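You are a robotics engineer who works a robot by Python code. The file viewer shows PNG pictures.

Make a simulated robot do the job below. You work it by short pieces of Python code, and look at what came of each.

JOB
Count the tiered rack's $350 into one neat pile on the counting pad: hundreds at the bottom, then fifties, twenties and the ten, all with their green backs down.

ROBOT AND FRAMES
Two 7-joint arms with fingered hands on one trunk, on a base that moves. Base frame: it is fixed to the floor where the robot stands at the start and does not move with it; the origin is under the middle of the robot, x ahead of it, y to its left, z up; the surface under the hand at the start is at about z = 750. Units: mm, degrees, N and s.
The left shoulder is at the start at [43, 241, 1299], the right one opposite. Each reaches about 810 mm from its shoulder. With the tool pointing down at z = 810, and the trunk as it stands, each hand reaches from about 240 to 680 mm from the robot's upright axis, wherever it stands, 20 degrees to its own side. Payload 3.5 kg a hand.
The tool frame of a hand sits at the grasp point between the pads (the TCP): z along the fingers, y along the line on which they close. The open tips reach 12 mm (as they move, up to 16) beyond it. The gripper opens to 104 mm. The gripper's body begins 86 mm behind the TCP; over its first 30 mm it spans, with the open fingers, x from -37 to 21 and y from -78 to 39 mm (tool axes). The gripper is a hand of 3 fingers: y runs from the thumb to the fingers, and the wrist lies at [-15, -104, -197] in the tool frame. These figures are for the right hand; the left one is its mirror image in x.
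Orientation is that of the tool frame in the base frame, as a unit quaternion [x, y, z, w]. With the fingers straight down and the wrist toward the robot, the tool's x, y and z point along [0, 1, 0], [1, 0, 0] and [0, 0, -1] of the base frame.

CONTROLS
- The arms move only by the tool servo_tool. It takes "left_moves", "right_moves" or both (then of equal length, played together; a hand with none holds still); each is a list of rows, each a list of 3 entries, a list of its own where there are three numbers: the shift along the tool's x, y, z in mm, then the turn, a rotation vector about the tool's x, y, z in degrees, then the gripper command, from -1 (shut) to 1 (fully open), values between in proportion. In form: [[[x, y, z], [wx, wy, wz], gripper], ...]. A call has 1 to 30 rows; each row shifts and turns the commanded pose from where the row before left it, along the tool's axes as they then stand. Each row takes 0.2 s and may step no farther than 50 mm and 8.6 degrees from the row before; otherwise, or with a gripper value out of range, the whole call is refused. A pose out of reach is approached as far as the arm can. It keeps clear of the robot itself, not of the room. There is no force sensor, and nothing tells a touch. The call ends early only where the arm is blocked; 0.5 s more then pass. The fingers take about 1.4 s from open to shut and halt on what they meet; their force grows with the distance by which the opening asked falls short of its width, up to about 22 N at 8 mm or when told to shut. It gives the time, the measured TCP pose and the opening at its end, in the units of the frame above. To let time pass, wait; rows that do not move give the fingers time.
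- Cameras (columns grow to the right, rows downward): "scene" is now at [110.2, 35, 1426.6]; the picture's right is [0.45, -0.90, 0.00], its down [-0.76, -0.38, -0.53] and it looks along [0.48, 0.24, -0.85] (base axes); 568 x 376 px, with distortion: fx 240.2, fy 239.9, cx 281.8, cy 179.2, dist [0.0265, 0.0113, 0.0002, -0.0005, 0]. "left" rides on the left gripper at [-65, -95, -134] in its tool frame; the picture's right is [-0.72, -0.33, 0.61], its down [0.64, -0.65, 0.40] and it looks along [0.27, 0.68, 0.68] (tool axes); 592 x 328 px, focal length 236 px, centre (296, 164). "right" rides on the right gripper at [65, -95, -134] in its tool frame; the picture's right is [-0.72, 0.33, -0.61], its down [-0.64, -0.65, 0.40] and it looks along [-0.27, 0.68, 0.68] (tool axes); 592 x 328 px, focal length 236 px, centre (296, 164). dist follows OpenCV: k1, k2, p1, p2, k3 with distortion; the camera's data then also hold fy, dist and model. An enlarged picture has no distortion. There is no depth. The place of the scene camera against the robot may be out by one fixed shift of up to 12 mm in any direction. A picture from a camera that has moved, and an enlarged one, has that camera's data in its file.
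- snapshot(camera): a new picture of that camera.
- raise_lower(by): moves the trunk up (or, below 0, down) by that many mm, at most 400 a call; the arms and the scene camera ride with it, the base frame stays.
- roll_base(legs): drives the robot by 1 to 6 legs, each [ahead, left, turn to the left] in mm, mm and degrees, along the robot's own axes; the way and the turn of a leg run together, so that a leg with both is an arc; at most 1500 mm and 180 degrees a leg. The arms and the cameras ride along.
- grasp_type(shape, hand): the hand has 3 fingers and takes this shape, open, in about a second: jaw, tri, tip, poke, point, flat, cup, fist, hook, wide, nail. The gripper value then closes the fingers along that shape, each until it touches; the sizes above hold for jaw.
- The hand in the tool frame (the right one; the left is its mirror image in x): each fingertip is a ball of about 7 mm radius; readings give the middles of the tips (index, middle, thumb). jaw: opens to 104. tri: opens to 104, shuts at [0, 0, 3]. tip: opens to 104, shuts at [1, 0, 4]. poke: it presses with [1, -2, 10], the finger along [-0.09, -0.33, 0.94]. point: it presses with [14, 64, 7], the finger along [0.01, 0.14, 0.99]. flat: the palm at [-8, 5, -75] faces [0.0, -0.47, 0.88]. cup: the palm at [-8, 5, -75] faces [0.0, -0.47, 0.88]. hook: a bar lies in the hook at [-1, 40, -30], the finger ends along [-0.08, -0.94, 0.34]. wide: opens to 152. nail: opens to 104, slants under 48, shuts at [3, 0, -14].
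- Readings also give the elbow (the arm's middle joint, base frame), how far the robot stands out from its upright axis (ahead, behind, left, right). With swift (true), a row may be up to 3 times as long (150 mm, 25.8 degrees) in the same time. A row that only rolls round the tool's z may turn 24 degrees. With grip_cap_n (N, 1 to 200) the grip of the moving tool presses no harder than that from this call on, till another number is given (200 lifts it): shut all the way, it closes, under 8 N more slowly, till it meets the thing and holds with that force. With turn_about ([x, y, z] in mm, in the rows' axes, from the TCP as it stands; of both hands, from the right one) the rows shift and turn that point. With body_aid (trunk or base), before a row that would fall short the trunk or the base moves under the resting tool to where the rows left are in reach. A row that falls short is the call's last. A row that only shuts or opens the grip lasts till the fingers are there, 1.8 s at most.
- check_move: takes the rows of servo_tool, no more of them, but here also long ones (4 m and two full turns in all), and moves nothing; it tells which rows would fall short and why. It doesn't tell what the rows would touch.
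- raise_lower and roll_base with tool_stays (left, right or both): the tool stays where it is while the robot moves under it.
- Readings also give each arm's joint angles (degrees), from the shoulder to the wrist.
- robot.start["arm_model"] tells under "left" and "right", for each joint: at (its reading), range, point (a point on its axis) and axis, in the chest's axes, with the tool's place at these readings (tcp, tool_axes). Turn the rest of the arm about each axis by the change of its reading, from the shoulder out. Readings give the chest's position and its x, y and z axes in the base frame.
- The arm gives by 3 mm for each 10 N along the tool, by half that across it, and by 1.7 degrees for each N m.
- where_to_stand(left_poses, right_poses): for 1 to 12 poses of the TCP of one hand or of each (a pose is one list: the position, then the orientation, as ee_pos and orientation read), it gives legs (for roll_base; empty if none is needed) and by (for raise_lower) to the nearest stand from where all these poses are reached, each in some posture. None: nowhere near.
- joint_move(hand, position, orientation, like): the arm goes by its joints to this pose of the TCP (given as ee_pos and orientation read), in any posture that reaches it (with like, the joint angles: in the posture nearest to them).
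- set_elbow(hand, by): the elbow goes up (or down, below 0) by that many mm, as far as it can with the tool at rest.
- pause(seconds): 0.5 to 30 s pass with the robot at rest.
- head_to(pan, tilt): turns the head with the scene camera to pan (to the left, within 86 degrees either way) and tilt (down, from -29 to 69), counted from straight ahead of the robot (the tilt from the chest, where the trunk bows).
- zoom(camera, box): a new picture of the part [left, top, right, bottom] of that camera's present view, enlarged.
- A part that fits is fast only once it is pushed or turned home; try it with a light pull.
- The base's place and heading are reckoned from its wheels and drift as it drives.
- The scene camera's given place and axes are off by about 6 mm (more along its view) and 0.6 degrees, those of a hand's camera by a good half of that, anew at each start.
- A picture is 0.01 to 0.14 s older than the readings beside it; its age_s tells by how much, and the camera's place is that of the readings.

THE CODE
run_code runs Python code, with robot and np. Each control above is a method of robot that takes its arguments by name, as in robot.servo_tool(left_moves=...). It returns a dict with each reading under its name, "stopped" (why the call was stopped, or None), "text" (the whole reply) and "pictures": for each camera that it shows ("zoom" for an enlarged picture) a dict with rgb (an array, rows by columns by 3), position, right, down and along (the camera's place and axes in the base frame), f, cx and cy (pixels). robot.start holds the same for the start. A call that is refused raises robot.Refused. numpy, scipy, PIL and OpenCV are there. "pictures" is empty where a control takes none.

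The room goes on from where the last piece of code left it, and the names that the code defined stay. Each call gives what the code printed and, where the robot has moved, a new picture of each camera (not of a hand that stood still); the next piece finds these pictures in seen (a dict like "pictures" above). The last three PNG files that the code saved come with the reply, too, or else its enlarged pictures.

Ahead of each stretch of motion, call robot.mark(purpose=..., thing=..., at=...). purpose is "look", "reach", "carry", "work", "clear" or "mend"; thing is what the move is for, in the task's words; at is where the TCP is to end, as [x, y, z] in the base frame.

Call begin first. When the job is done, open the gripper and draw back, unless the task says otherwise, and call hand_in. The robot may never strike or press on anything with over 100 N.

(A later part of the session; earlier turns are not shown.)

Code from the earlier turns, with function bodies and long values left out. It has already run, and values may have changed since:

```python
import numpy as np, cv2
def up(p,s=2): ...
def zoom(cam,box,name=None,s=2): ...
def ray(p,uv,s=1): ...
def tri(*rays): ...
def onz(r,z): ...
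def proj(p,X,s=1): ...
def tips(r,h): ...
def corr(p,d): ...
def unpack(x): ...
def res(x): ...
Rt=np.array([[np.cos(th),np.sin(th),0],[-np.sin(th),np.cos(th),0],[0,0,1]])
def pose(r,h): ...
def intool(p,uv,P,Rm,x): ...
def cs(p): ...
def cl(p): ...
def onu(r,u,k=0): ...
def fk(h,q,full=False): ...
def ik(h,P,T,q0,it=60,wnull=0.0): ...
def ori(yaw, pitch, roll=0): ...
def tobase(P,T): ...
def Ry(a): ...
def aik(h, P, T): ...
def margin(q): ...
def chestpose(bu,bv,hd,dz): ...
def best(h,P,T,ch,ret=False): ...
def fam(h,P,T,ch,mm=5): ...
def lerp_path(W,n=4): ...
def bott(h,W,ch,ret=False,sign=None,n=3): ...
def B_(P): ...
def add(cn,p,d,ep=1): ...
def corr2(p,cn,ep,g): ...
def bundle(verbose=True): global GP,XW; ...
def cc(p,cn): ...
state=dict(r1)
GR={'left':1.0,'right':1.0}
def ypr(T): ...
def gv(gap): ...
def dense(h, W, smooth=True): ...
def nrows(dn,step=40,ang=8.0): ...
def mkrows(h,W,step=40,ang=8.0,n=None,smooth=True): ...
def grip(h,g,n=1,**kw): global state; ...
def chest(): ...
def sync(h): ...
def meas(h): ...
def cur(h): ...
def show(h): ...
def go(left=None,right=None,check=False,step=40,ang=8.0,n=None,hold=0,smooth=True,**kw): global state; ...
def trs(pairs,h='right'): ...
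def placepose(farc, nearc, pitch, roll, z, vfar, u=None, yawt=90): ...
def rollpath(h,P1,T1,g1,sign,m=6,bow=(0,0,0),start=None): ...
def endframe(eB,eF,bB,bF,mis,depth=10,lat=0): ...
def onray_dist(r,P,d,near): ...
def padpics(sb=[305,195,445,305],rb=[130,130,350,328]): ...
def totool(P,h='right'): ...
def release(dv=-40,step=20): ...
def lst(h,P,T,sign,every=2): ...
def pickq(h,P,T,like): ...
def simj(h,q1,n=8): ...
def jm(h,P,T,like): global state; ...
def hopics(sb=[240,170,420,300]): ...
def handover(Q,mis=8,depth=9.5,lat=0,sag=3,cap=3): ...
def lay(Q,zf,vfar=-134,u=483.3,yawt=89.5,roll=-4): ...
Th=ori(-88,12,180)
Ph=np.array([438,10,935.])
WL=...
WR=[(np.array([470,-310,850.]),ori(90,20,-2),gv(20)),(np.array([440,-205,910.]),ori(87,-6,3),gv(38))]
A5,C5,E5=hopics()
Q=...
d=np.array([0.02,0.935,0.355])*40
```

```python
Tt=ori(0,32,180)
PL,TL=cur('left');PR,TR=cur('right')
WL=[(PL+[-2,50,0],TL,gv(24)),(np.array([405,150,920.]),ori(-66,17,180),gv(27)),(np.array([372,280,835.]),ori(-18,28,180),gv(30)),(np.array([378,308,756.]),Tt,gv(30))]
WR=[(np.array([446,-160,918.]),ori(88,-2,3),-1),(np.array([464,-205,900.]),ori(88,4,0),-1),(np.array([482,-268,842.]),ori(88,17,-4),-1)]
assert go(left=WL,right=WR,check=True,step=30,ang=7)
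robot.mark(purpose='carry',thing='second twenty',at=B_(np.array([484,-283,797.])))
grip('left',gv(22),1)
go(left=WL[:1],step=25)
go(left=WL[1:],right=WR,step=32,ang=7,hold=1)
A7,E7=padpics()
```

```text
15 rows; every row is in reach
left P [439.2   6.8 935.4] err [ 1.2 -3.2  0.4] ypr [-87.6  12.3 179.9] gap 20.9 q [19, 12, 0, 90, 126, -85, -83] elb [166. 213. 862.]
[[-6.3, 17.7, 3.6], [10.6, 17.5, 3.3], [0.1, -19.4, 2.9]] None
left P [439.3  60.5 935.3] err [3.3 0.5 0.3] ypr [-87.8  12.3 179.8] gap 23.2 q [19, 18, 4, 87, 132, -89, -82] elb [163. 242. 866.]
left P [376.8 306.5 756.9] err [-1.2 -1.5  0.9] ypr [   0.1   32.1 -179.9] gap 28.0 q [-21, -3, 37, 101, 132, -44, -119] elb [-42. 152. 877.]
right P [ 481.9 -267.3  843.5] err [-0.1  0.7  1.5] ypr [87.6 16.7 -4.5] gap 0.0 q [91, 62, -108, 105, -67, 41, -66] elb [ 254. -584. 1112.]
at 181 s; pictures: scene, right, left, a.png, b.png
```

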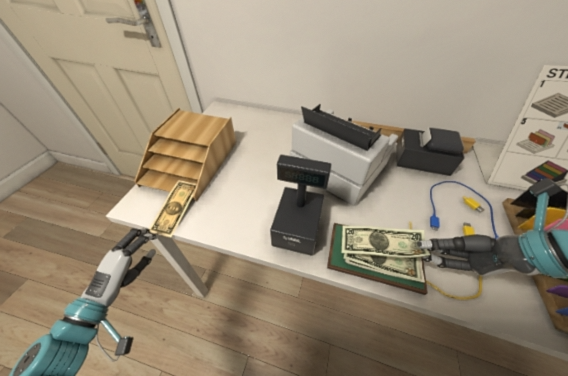

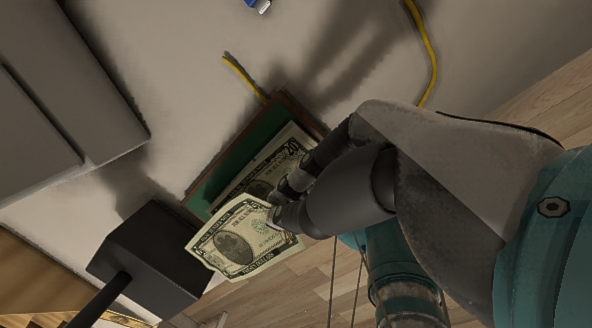

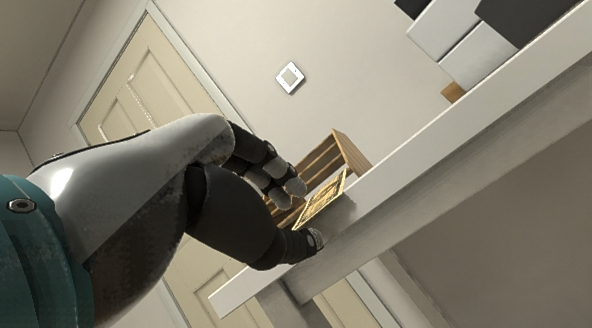

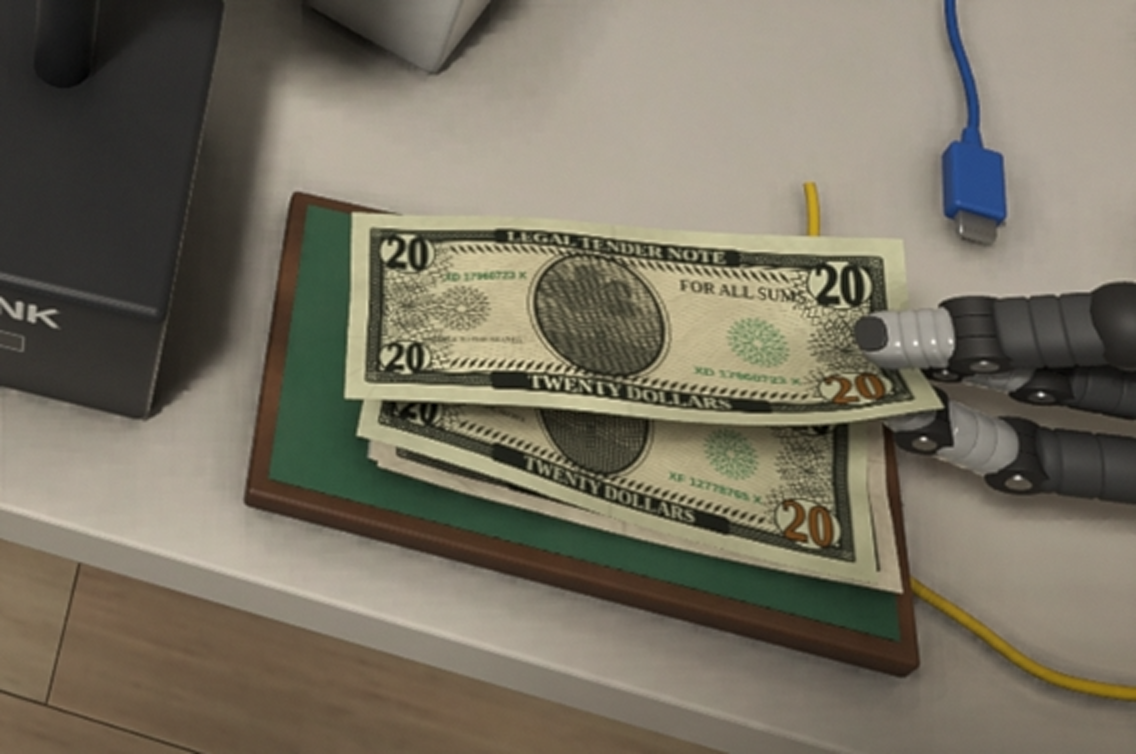

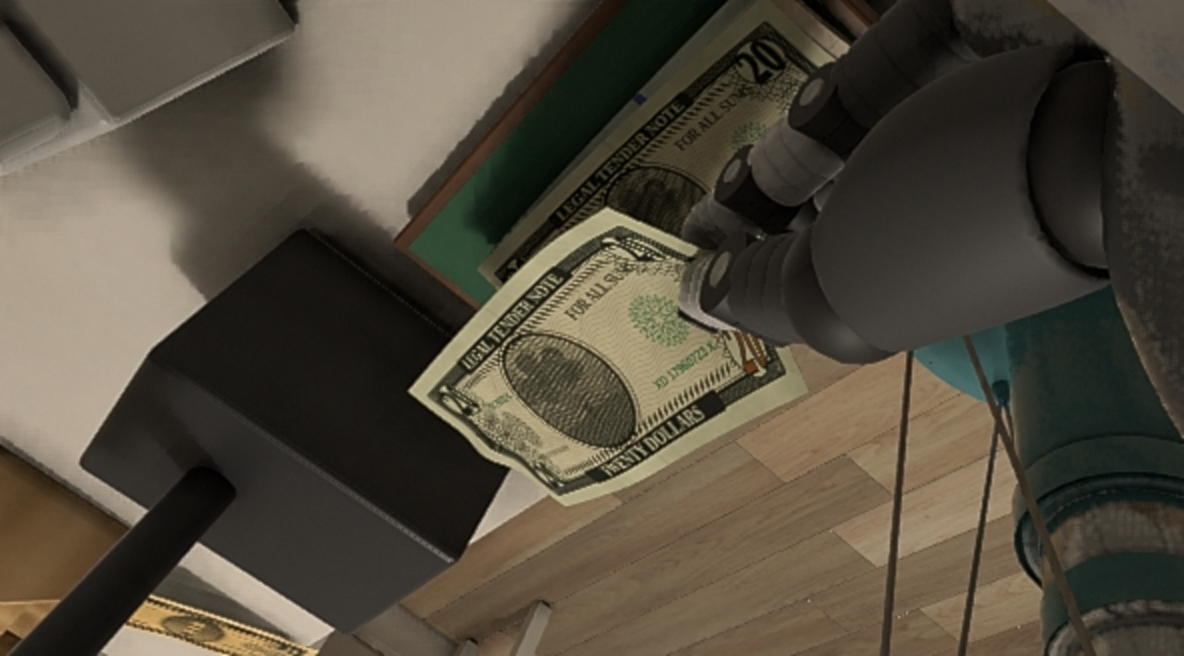

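```python
Q=trs([('farB',(A7,'scene',(351,212)),(E7,'right',(408,391))),('farF',(A7,'scene',(344,398)),(E7,'right',(564,507))),('nearB',(A7,'scene',(903,240)),(E7,'right',(607,207))),('nearF',(A7,'scene',(943,408)),(E7,'right',(808,392)))])
```

```text
farB tool [ 20.  -14.  154.3] [0.1 0.1] tab [ 507.1 -116.   814.1]
farF tool [-45.2 -19.8 147.5] [0.7 0.7] tab [ 441.4 -119.5  816.7]
nearB tool [31.1 -9.8 -1.7] [1. 1.] tab [ 512.3 -266.7  855.6]
nearF tool [-23.2 -17.8  -6.6] [1.5 1.5] tab [ 457.3 -268.   860.6]
at 181 s; pictures: none, as the robot has not moved
```

```python
lay(Q,zf=796.5,vfar=-137.5,u=482.5,yawt=91.0)
A8,E8=padpics()
```

```text
[ 481.9 -286.6  810.5] [84.5 17.  -4. ] far z 779.7916533838123
right P [ 480.1 -284.9  797.4] err [-1.5  1.1  0.9] ypr [84.2 29.7 -4.3] gap 0.0 q [96, 58, -117, 106, -86, 42, -46] elb [ 270. -571. 1119.]
at 183 s; pictures: scene, right, a.png, b.png
```

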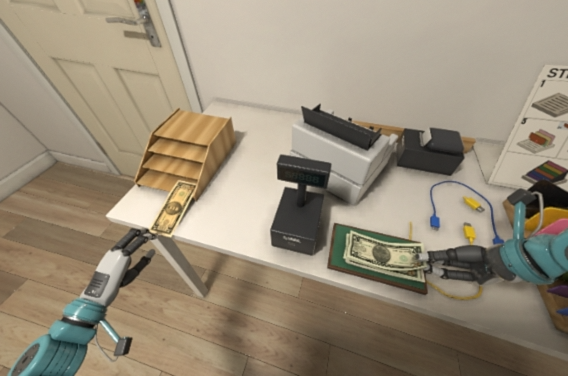

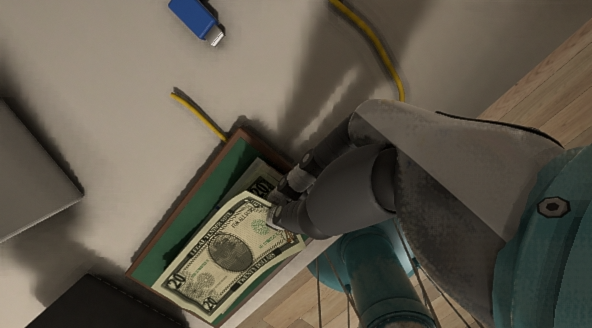

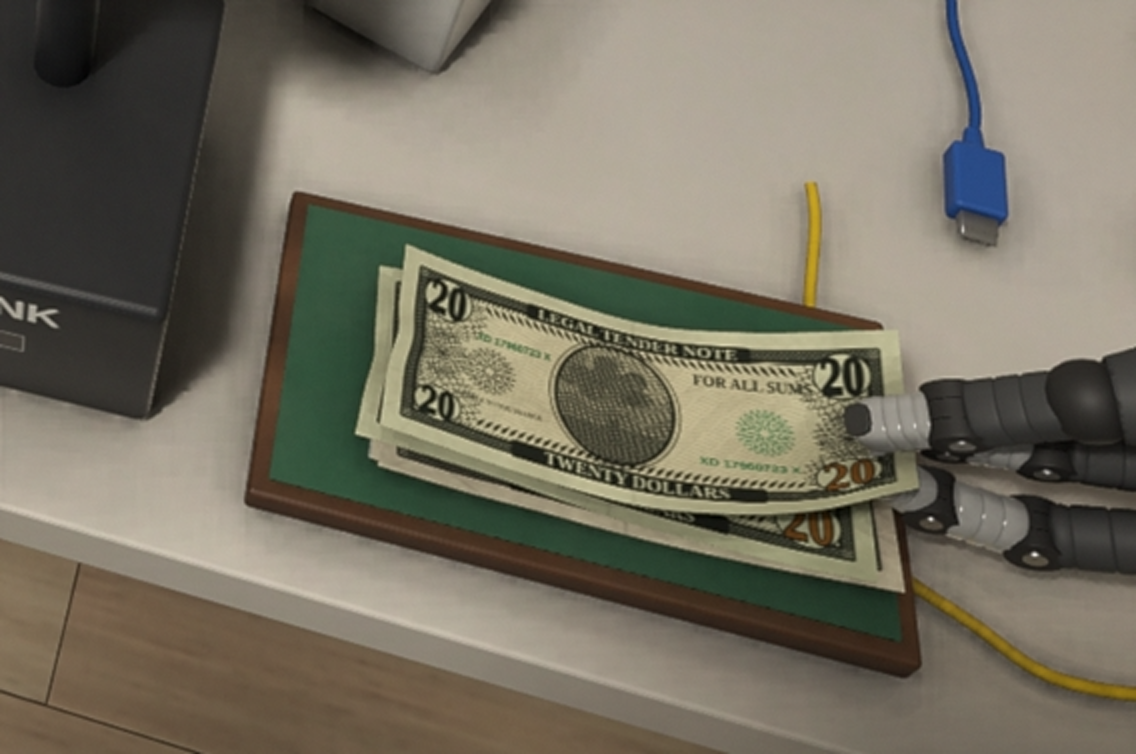

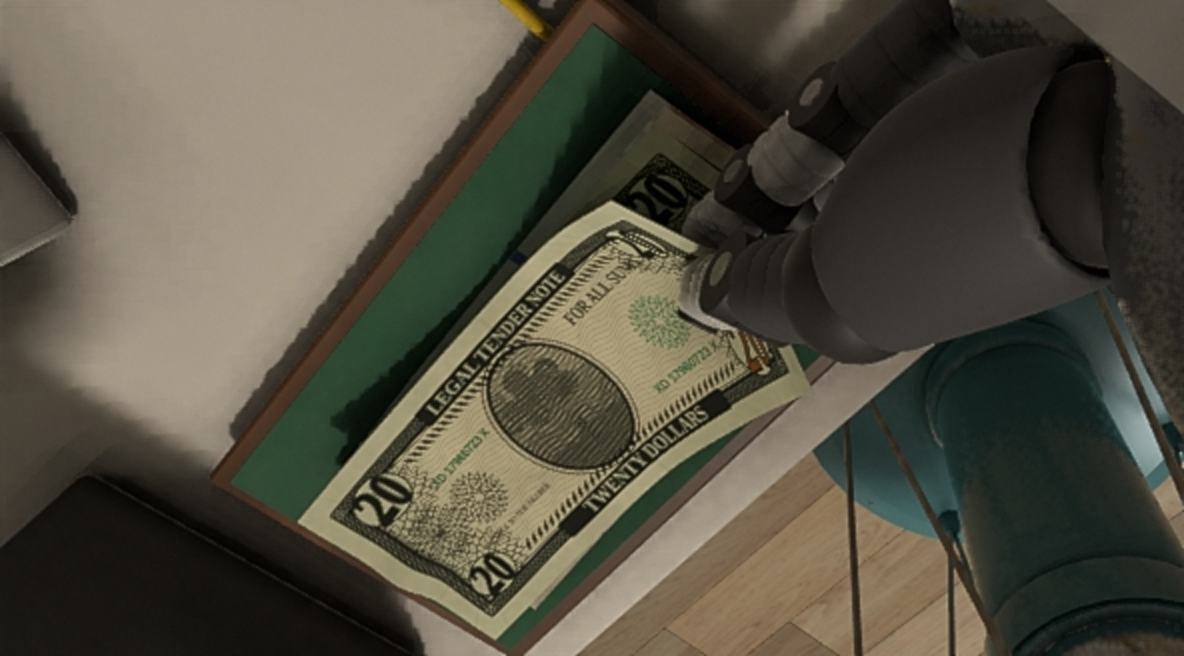

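```python
Q=trs([('farB',(A8,'scene',(406,245)),(E8,'right',(299,523))),('farF',(A8,'scene',(379,426)),(E8,'right',(498,640))),('nearB',(A8,'scene',(898,331)),(E8,'right',(613,202))),('nearF',(A8,'scene',(919,489)),(E8,'right',(810,393))),('portrait',(A8,'scene',(616,403)),(E8,'right',(561,405)))])
```

```text
farB tool [ 25.9 -62.9 135. ] [0.4 0.4] tab [ 516.3 -138.5  786.6]
farF tool [-39.8 -64.2 132.8] [0.3 0.3] tab [ 450.6 -135.5  784.6]
nearB tool [ 31.3 -10.4  -2.1] [0.5 0.5] tab [ 510.9 -283.5  809.5]
nearF tool [-23.2 -19.8  -7.1] [1.1 1.1] tab [ 455.9 -279.7  816.6]
portrait tool [ -4.1 -20.   75.9] [0.2 0.2] tab [ 482.2 -209.1  776.8]
at 183 s; pictures: none, as the robot has not moved
```

```python
P,T=cur('right')
robot.mark(purpose='clear',thing='second twenty on the pile',at=B_(P+[0,-42,9]))
W=[(P+[1,0,4],T,-1),(P+[1.5,0,8],T,gv(11))]
go(right=W,step=4.3,hold=1,smooth=False)
go(right=[(P+[1,-42,8],T,gv(11))],step=14,hold=1)
A8,E8=padpics(rb=[100,130,320,328])
```

```text
right P [ 482.3 -285.5  805.1] err [-0.7  0.5  0.6] ypr [84.1 29.7 -4.4] gap 12.4 q [97, 59, -116, 107, -85, 43, -46] elb [ 270. -573. 1124.]
right P [ 481.6 -326.3  804.6] err [-1.   1.8  0.1] ypr [84.2 29.7 -4.3] gap 13.1 q [96, 64, -115, 104, -80, 45, -56] elb [ 246. -590. 1122.]
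at 185 s; pictures: scene, right, a.png, b.png
```

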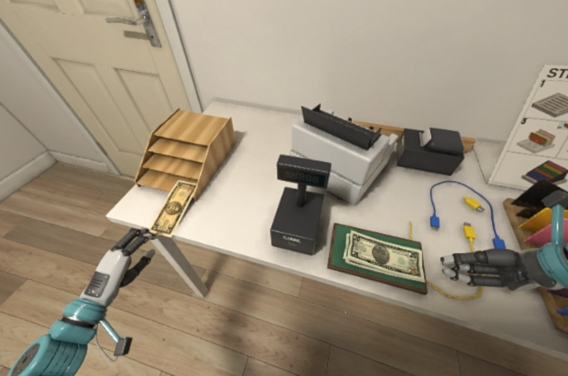

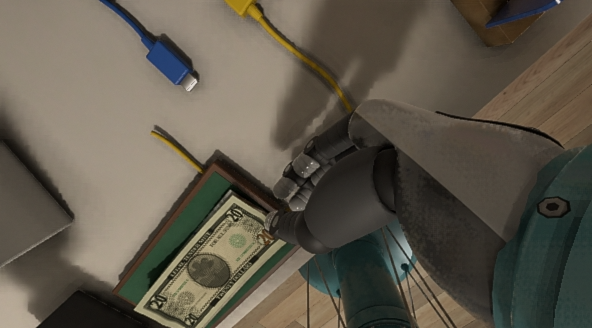

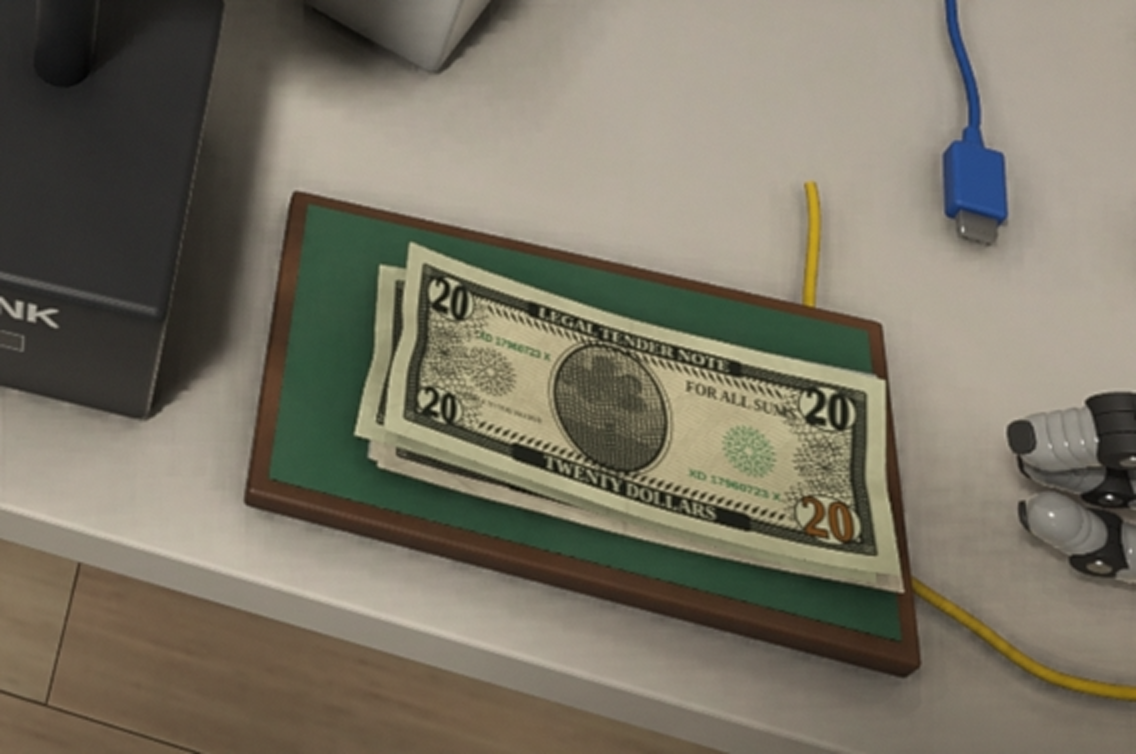

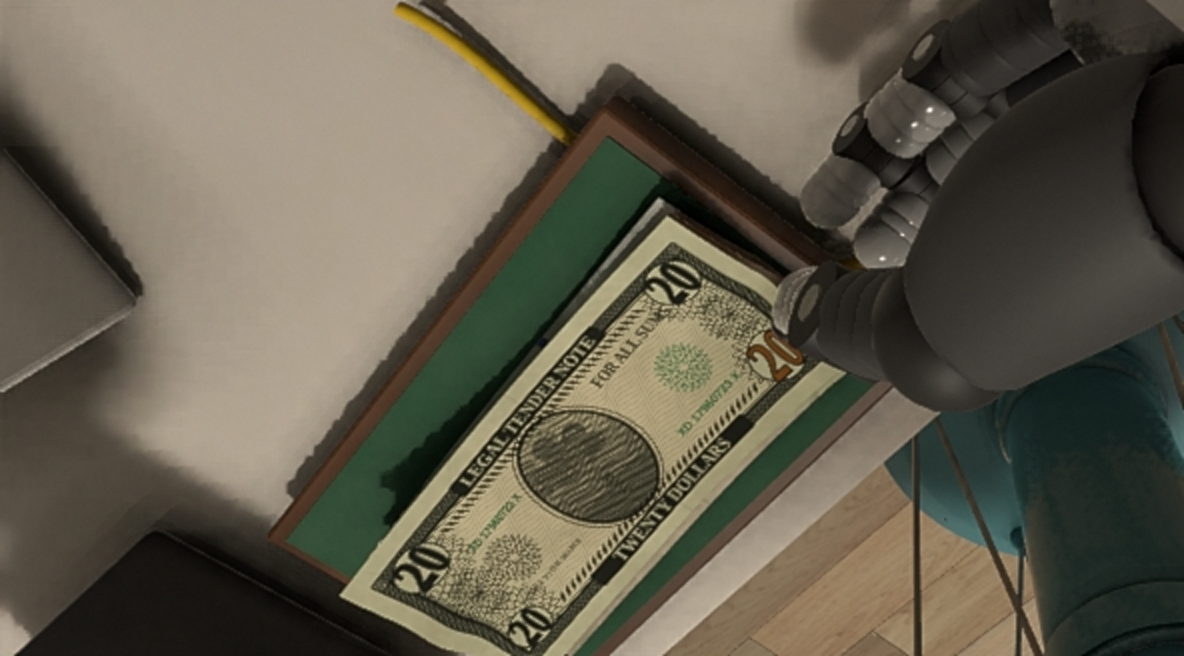

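```python
Q=trs([('farB',(A8,'scene',(411,242)),(E8,'right',(340,597))),('nearB',(A8,'scene',(885,380)),(E8,'right',(668,212))),('portrait',(A8,'scene',(611,408)),(E8,'right',(589,466)))])
A=zoom('scene',[110,170,220,280],'a.png');C=zoom('left',[250,140,400,270],'b.png')
```

```text
farB tool [ 21.7 -80.2 171.8] [0.3 0.3] tab [ 516.2 -139.2  790.3]
nearB tool [28.6 10.3 45.9] [0.6 0.6] tab [ 514.3 -293.6  774.8]
portrait tool [ -7.8 -30.5 118. ] [0.8 0.8] tab [ 483.4 -208.6  772. ]
at 185 s; pictures: a.png, b.png
```

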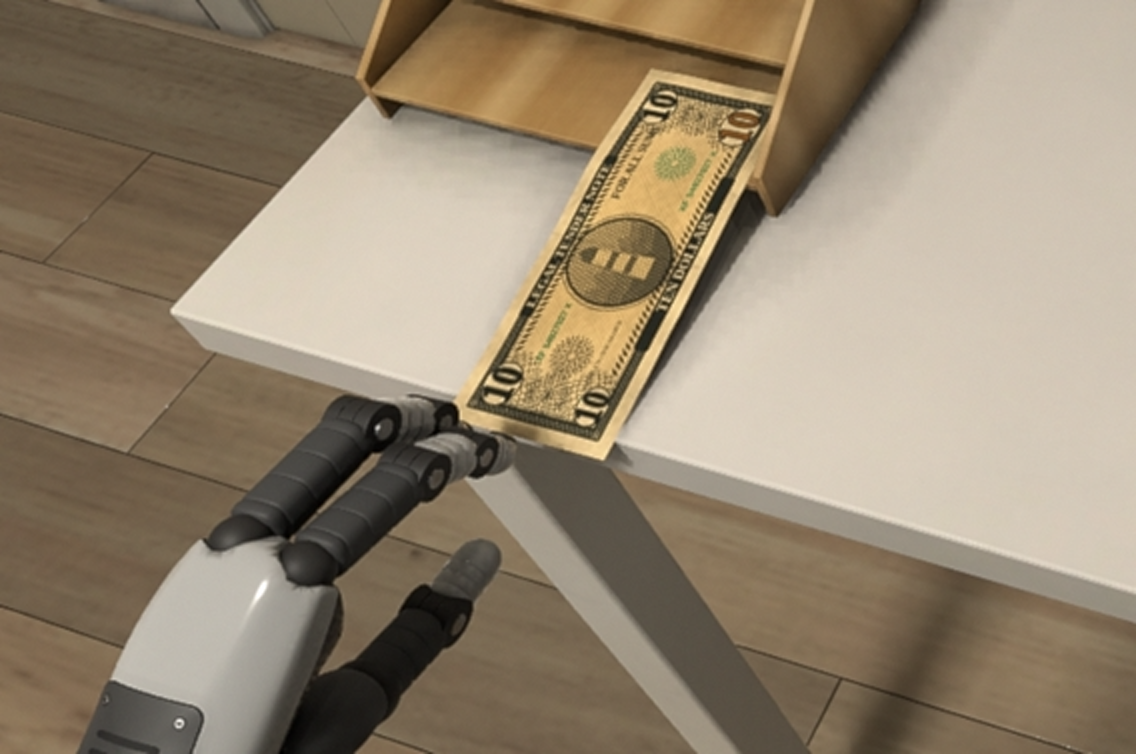

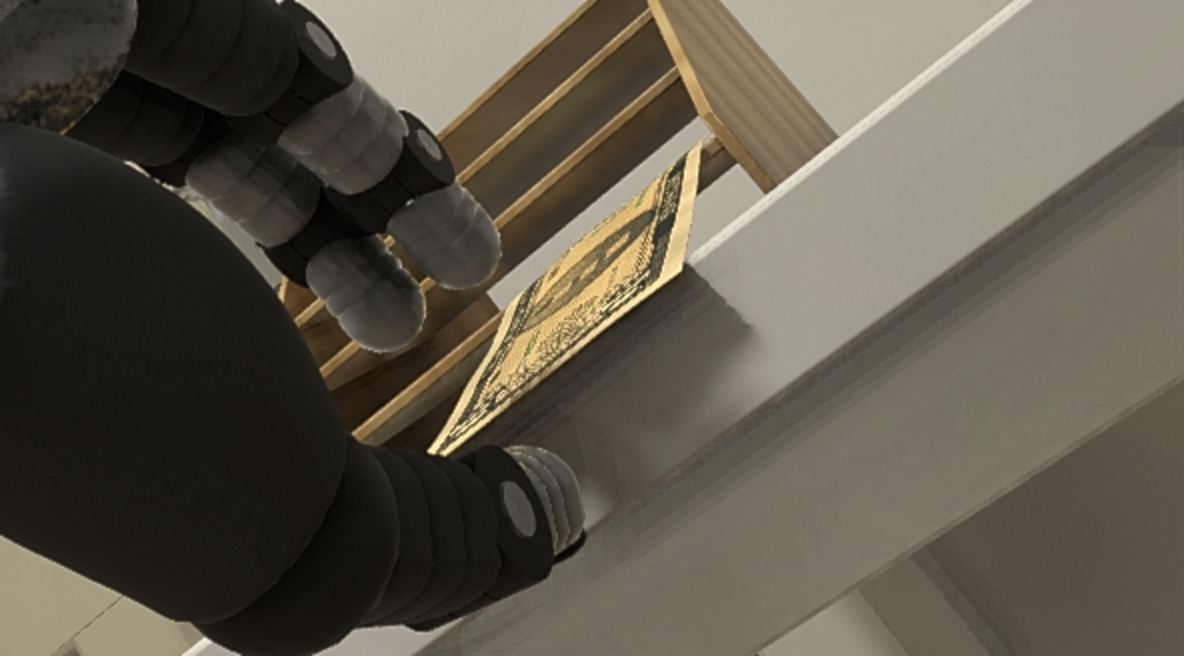

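```python
Qt=trs([('FR',(A,'scene',(606,460)),(C,'left',(685,268))),('tab',(A,'scene',(615,443)),(C,'left',(692,256)))],'left')
for uv in [(171,312),(400,385),(615,443),(900,525),(1130,590)]:
    print(uv,[Rt@onz(cc(A,'scene'),np.array(uv)/2,z) for z in (750,751.4)] if 0 else '', end='')
    o,d=ray(cc(A,'scene'),uv,2);print([ (Rt@(o+d*(z-o[2])/d[2])).round(1) for z in (750,751.4)])
o,d=ray(cc(C,'left'),(428,455),2);o=Rt@o;d=Rt@d;print('FL',o,o+d*(410-o[0])/d[0])
o,d=ray(cc(C,'left'),(1020,0),2);o=Rt@o;d=Rt@d;print('tab edge',o+d*(415-o[0])/d[0])
o,d=ray(cc(C,'left'),(190,650),2);o=Rt@o;d=Rt@d;print('tab edge L',o+d*(421-o[0])/d[0])
o,d=ray(cc(C,'left'),(900,290),2);o=Rt@o;d=Rt@d;print('tab bottom',o+d*(417-o[0])/d[0])
print((Rt@tips(state,'left').T).T)
```

```text
FR tool [-28.4  11.   32.3] [0.3 0.3] tab [410.1 278.1 749.4]
tab tool [-28.9  15.3  37.2] [0.1 0.1] tab [416.5 277.6 750.4]
(171, 312) [array([422.7, 474.5, 750. ]), array([422.2, 473.1, 751.4])]
(400, 385) [array([417.5, 368.6, 750. ]), array([417. , 367.4, 751.4])]
(615, 443) [array([416.7, 278. , 750. ]), array([416.1, 277.1, 751.4])]
(900, 525) [array([413.9, 164.6, 750. ]), array([413.4, 164. , 751.4])]
(1130, 590) [array([412.2,  79.1, 750. ]), array([411.7,  78.8, 751.4])]
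FL [214.1 237.9 749.9] [410.  335.4 751.6]
tab edge [415.  212.9 750.1]
tab edge L [421.  409.1 750.6]
tab bottom [417.  255.1 726.2]
[[390.8 300.5 773.7]
 [392.6 316.9 773.9]
 [368.7 307.6 737.1]]
at 185 s; pictures: none, as the robot has not moved
```

```python
Ta=ori(0,32,180)
W1=[(np.array([403,308.5,752.]),Ta,gv(29)),(np.array([413.5,308.5,744.]),Ta,gv(29)),(np.array([413.5,308.5,739.2]),Ta,gv(29))]
W2=[(np.array([399,308.5,739.2]),Ta,gv(29))]
Tb=ori(0,22,180)
assert go(left=W1+W2+[(np.array([402.8,308.5,753]),Tb,gv(10))],check=True,step=8)
robot.mark(purpose='reach',thing='the ten at the table edge',at=B_(np.array([413.5,308.5,739.2])))
GR['left']=gv(29)
go(left=W1,step=9,hold=1)
print((Rt@tips(state,'left').T).T)
A=zoom('scene',[110,170,220,280],'a.png');C=zoom('left',[250,140,400,270],'b.png')
```

```text
10 rows; every row is in reach
left P [413.6 307.7 740.4] err [ 0.1 -0.8  1.2] ypr [   0.2   32.  -179.9] gap 28.8 q [-16, 0, 33, 94, 134, -41, -124] elb [-16. 169. 864.]
[[428.5 301.2 756.3]
 [429.3 318.2 757. ]
 [405.4 308.9 720.2]]
at 187 s; pictures: scene, left, a.png, b.png
```

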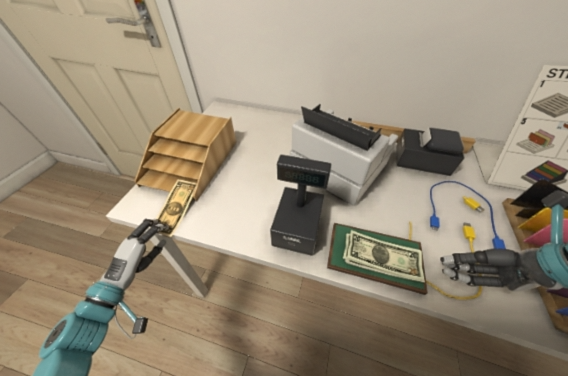

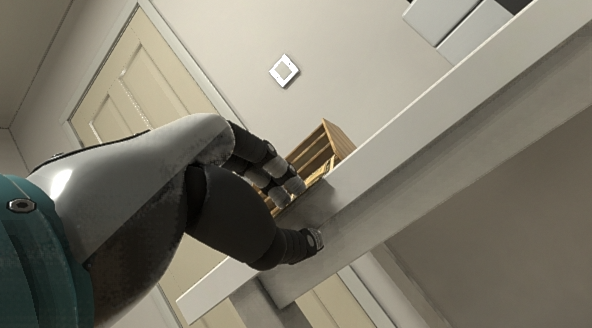

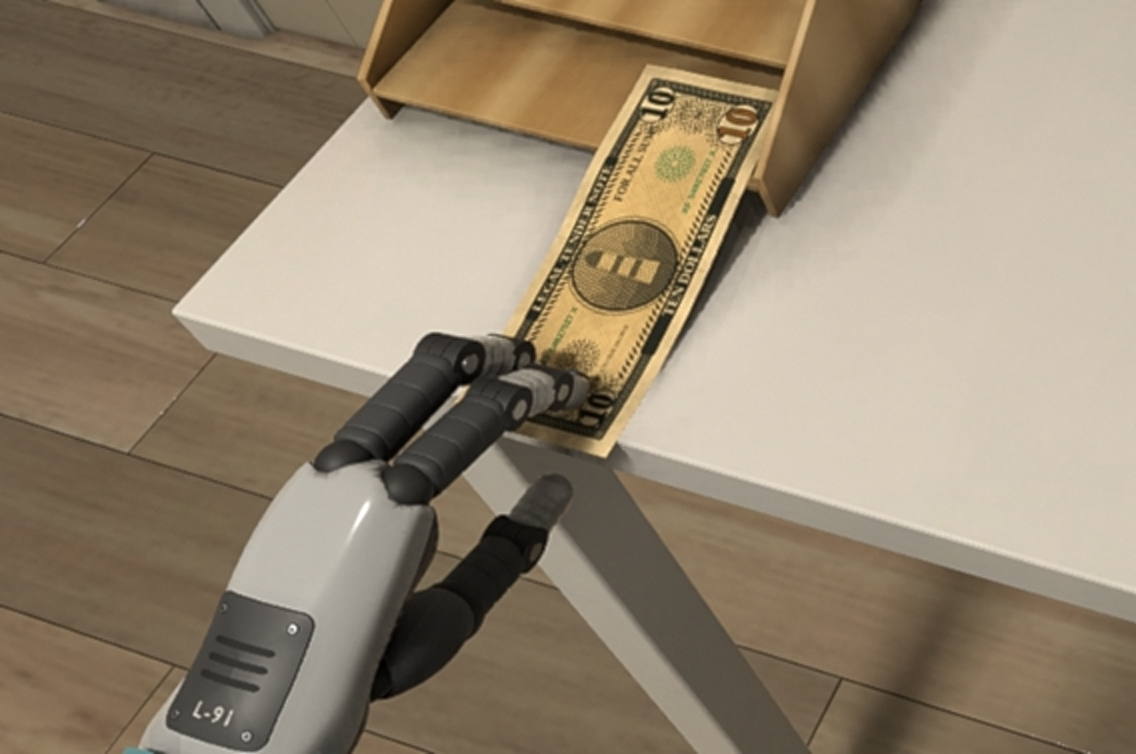

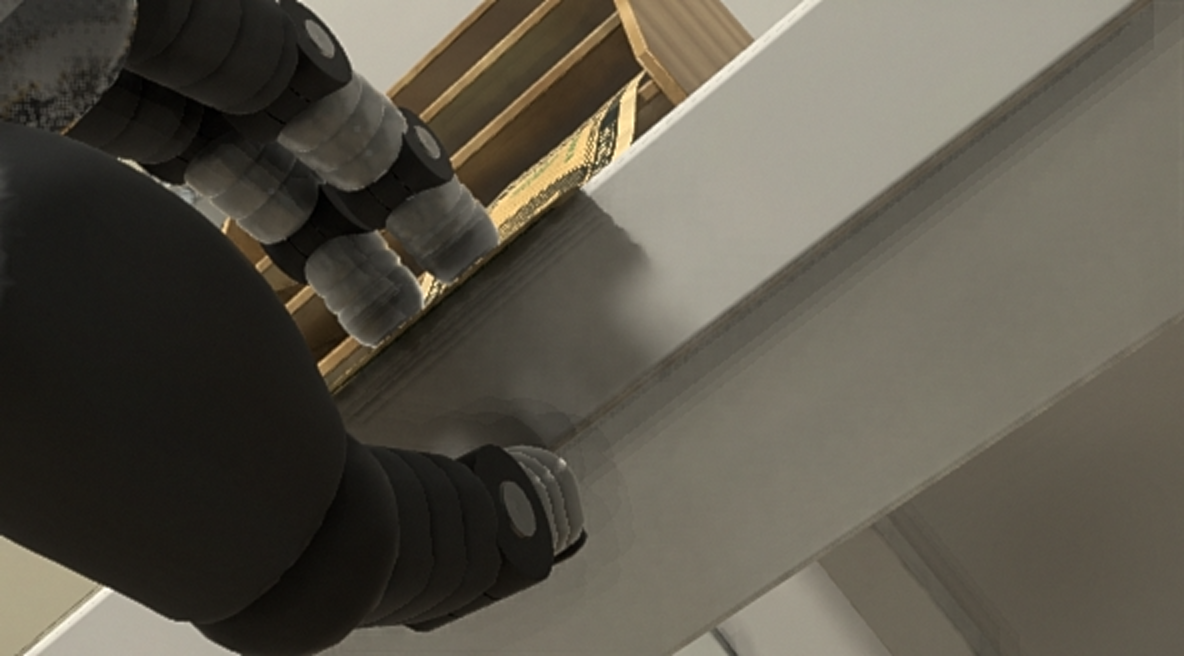

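```python
robot.mark(purpose='work',thing='slide the ten over the table edge',at=B_(np.array([399,308.5,739.2])))
go(left=[(np.array([399,308.5,739.2]),Ta,gv(29))],step=5,hold=1)
print((Rt@tips(state,'left').T).T)
A=zoom('scene',[110,170,220,280],'a.png');C=zoom('left',[250,140,400,270],'b.png')
```

```text
left P [398.6 309.3 739.9] err [-0.4  0.8  0.7] ypr [   0.1   32.2 -180. ] gap 28.5 q [-17, 0, 35, 95, 135, -42, -123] elb [-28. 165. 867.]
[[413.6 303.  755.3]
 [413.1 320.2 756.3]
 [390.3 310.4 719.7]]
at 188 s; pictures: scene, left, a.png, b.png
```

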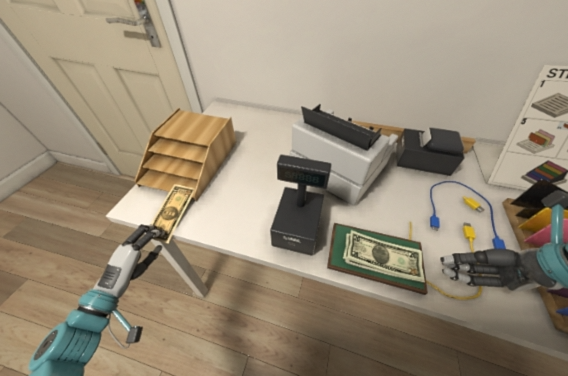

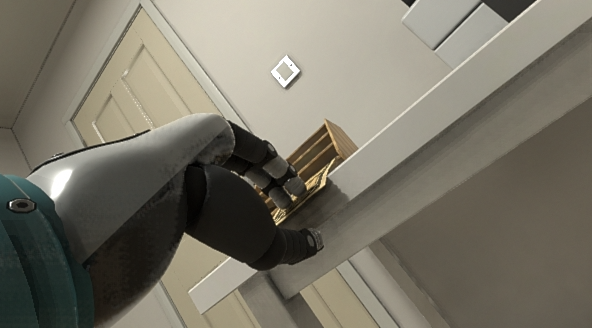

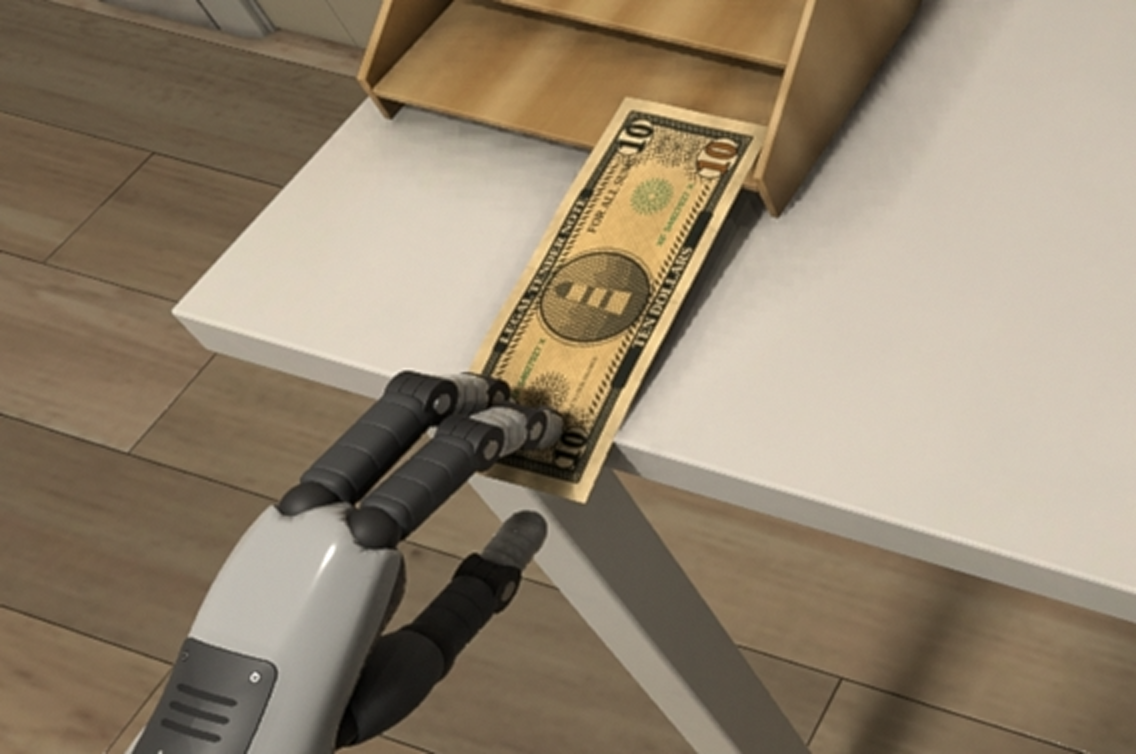

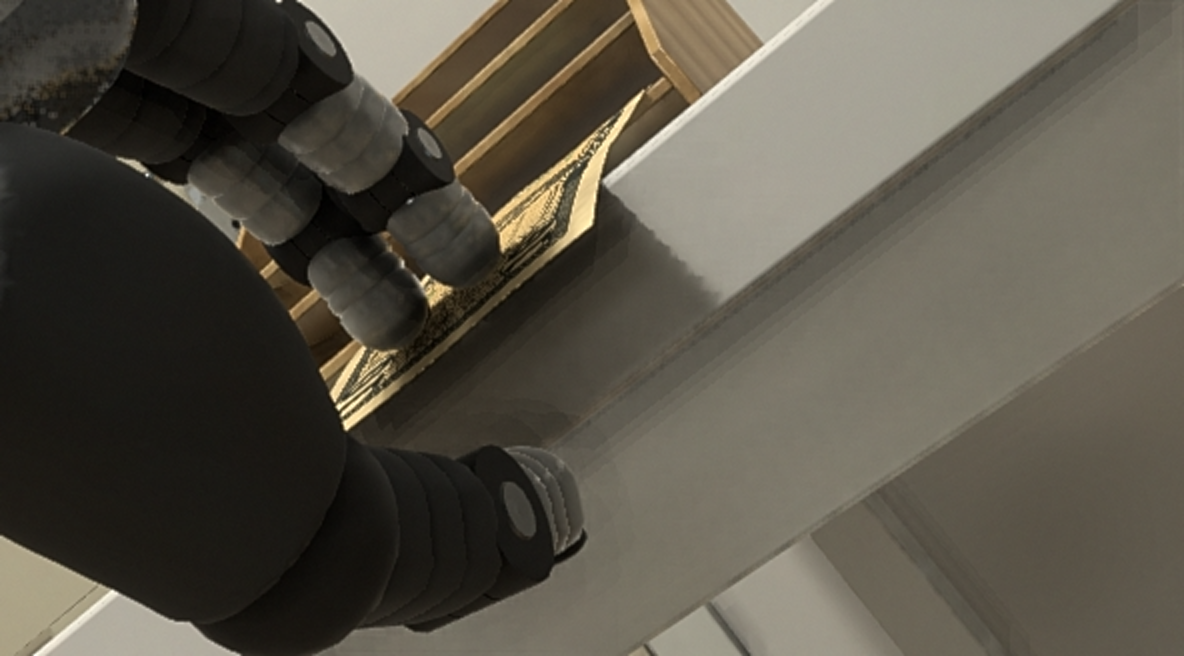

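```python
Qt=trs([('FR',(A,'scene',(584,502)),(C,'left',(593,225)))],'left')
ue=Qt['FR'][0]
Pg=np.array([min(ue+7,403),Qt['FR'][1]+32,753.])
print(Pg)
robot.mark(purpose='reach',thing='the ten',at=B_(Pg))
go(left=[(np.array([399.5,309,746.]),ori(0,28,180),gv(24)),(Pg,Tb,gv(12))],step=5,ang=3)
grip('left',-1,3,grip_cap_n=2)
A=zoom('scene',[110,170,220,280],'a.png');C=zoom('left',[250,140,400,270],'b.png')
```

```text
FR tool [-30.1   2.8  -6. ] [0.1 0.1] tab [395.  279.1 745.4]
[402.  311.1 753. ]
left P [401.1 311.6 754.7] err [-0.9  0.5  1.7] ypr [ -0.1  22.1 179.8] gap 18.0 q [-13, -2, 38, 88, 142, -54, -131] elb [ -5. 157. 860.]
left P [401.1 311.6 754.5] err [-0.9  0.5  1.5] ypr [ -0.1  22.3 179.8] gap 0.0 q [-13, -2, 38, 88, 142, -54, -131] elb [ -5. 157. 860.]
[[-6.8, 1.9, 4.0], [10.4, 0.4, 4.0], [-0.5, -8.1, 3.8]] None
at 192 s; pictures: scene, left, a.png, b.png
```

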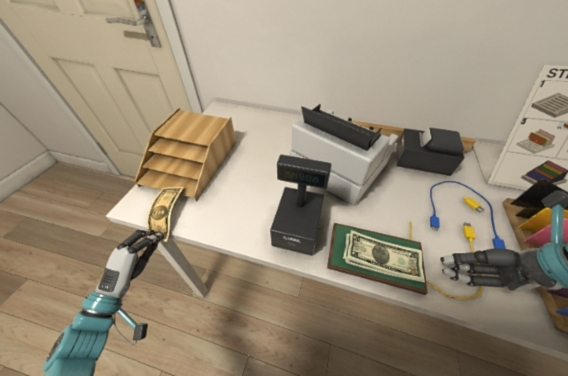

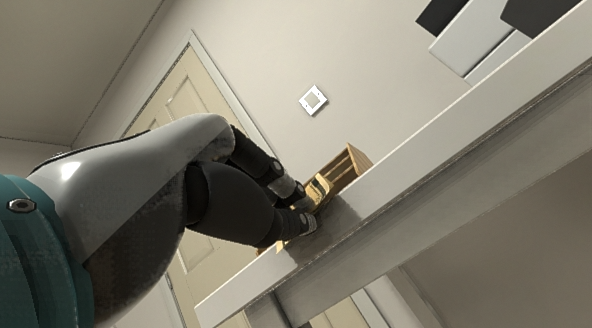

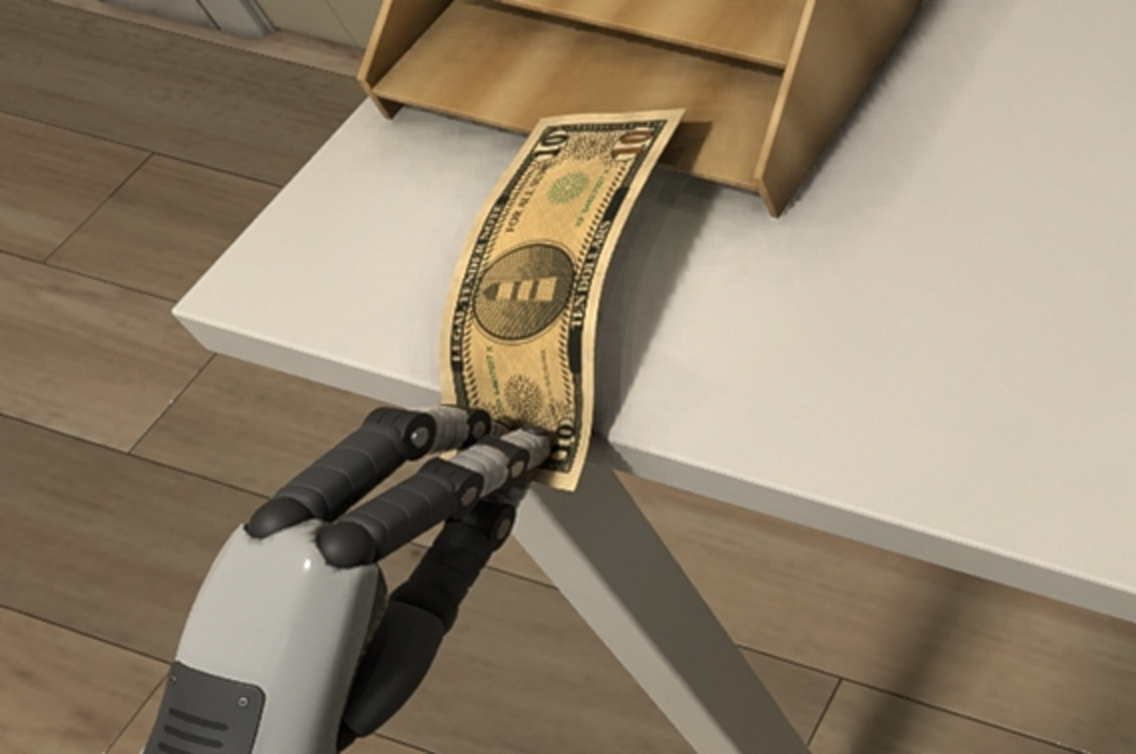

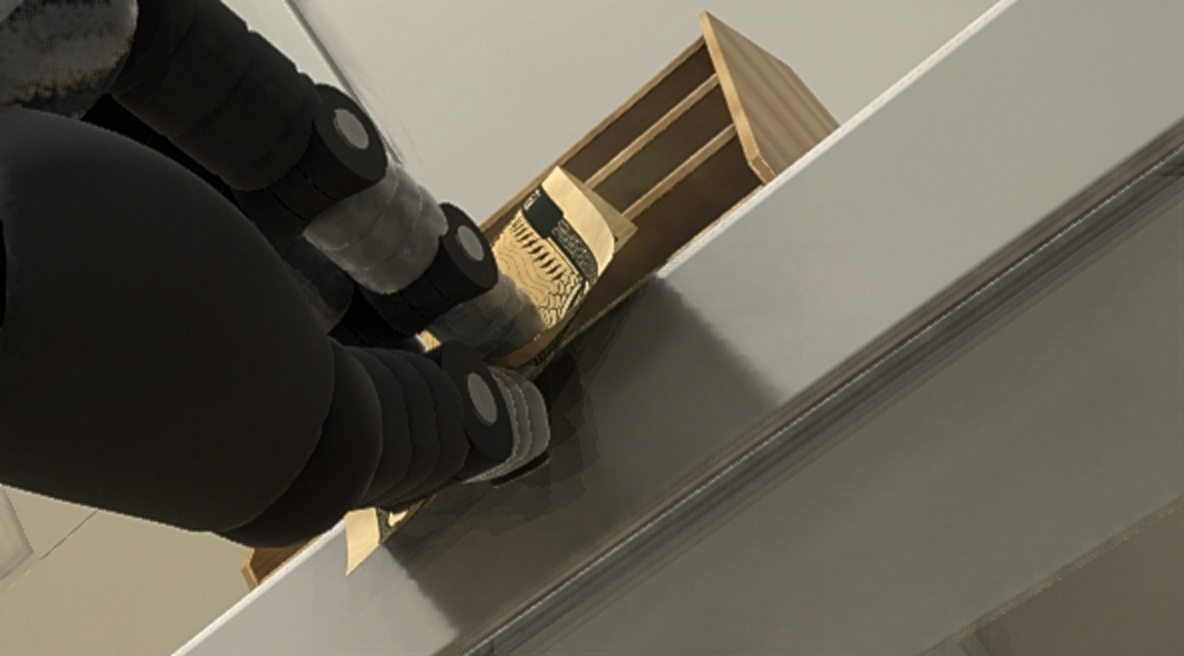

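```python
Qt=trs([('BR',(A,'scene',(685,108)),(C,'left',(636,229))),('FR',(A,'scene',(575,491)),(C,'left',(614,243)))],'left')
o,d=ray(cc(A,'scene'),(541,118),2);print([ (Rt@(o+d*(z-o[2])/d[2])).round(1) for z in (769,772)])
o,d=ray(cc(C,'left'),(347,575),2);o=Rt@o;d=Rt@d;print('FL',[o+d*(v-o[1])/d[1] for v in (338,342,346)])
```

```text
BR tool [ -1.6  81.7 118.1] [1. 1.] tab [541.4 310.1 785.2]
FR tool [-31.4  -4.1  -4.6] [0. 0.] tab [395.3 280.2 752.6]
[array([532.7, 377.8, 769. ]), array([530.8, 375.2, 772. ])]
FL [array([390.2, 338. , 738.3]), array([396.4, 342. , 739.2]), array([402.7, 346. , 740.1])]
at 192 s; pictures: none, as the robot has not moved
```

```python
Th=ori(-95,11,190);Ph=np.array([438,10,935.])
WL=[(np.array([390,309,800.]),ori(-1,20,181),-1),(np.array([384,285,878.]),ori(-20,17,183),-1),(np.array([390,200,925.]),ori(-62,14,186),-1),(np.array([412,95,935.]),ori(-86,12,189),-1),(Ph,Th,-1)]
WR=[(np.array([470,-312,852.]),ori(86,20,-2),gv(20)),(np.array([440,-205,910.]),ori(87,-6,3),gv(38))]
assert go(left=WL,right=WR,check=True,step=30,ang=6.5)
robot.mark(purpose='carry',thing='the ten',at=B_(Ph))
go(left=WL,right=WR,step=30,ang=6.5,hold=1,grip_cap_n=3.5)
A5,C5,E5=hopics()
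```

```text
19 rows; every row is in reach
left P [438.8   8.1 933.5] err [ 0.8 -1.9 -1.5] ypr [ -94.7   11.  -170.1] gap 0.0 q [28, 17, -10, 78, 135, -93, -95] elb [209. 238. 883.]
right P [ 440.2 -204.4  912.1] err [0.2 0.6 2.1] ypr [86.8 -6.4  2.5] gap 36.5 q [84, 66, -101, 113, -41, 35, -80] elb [ 234. -596. 1102.]
at 196 s; pictures: scene, right, left, a.png, b.png, c.png
```

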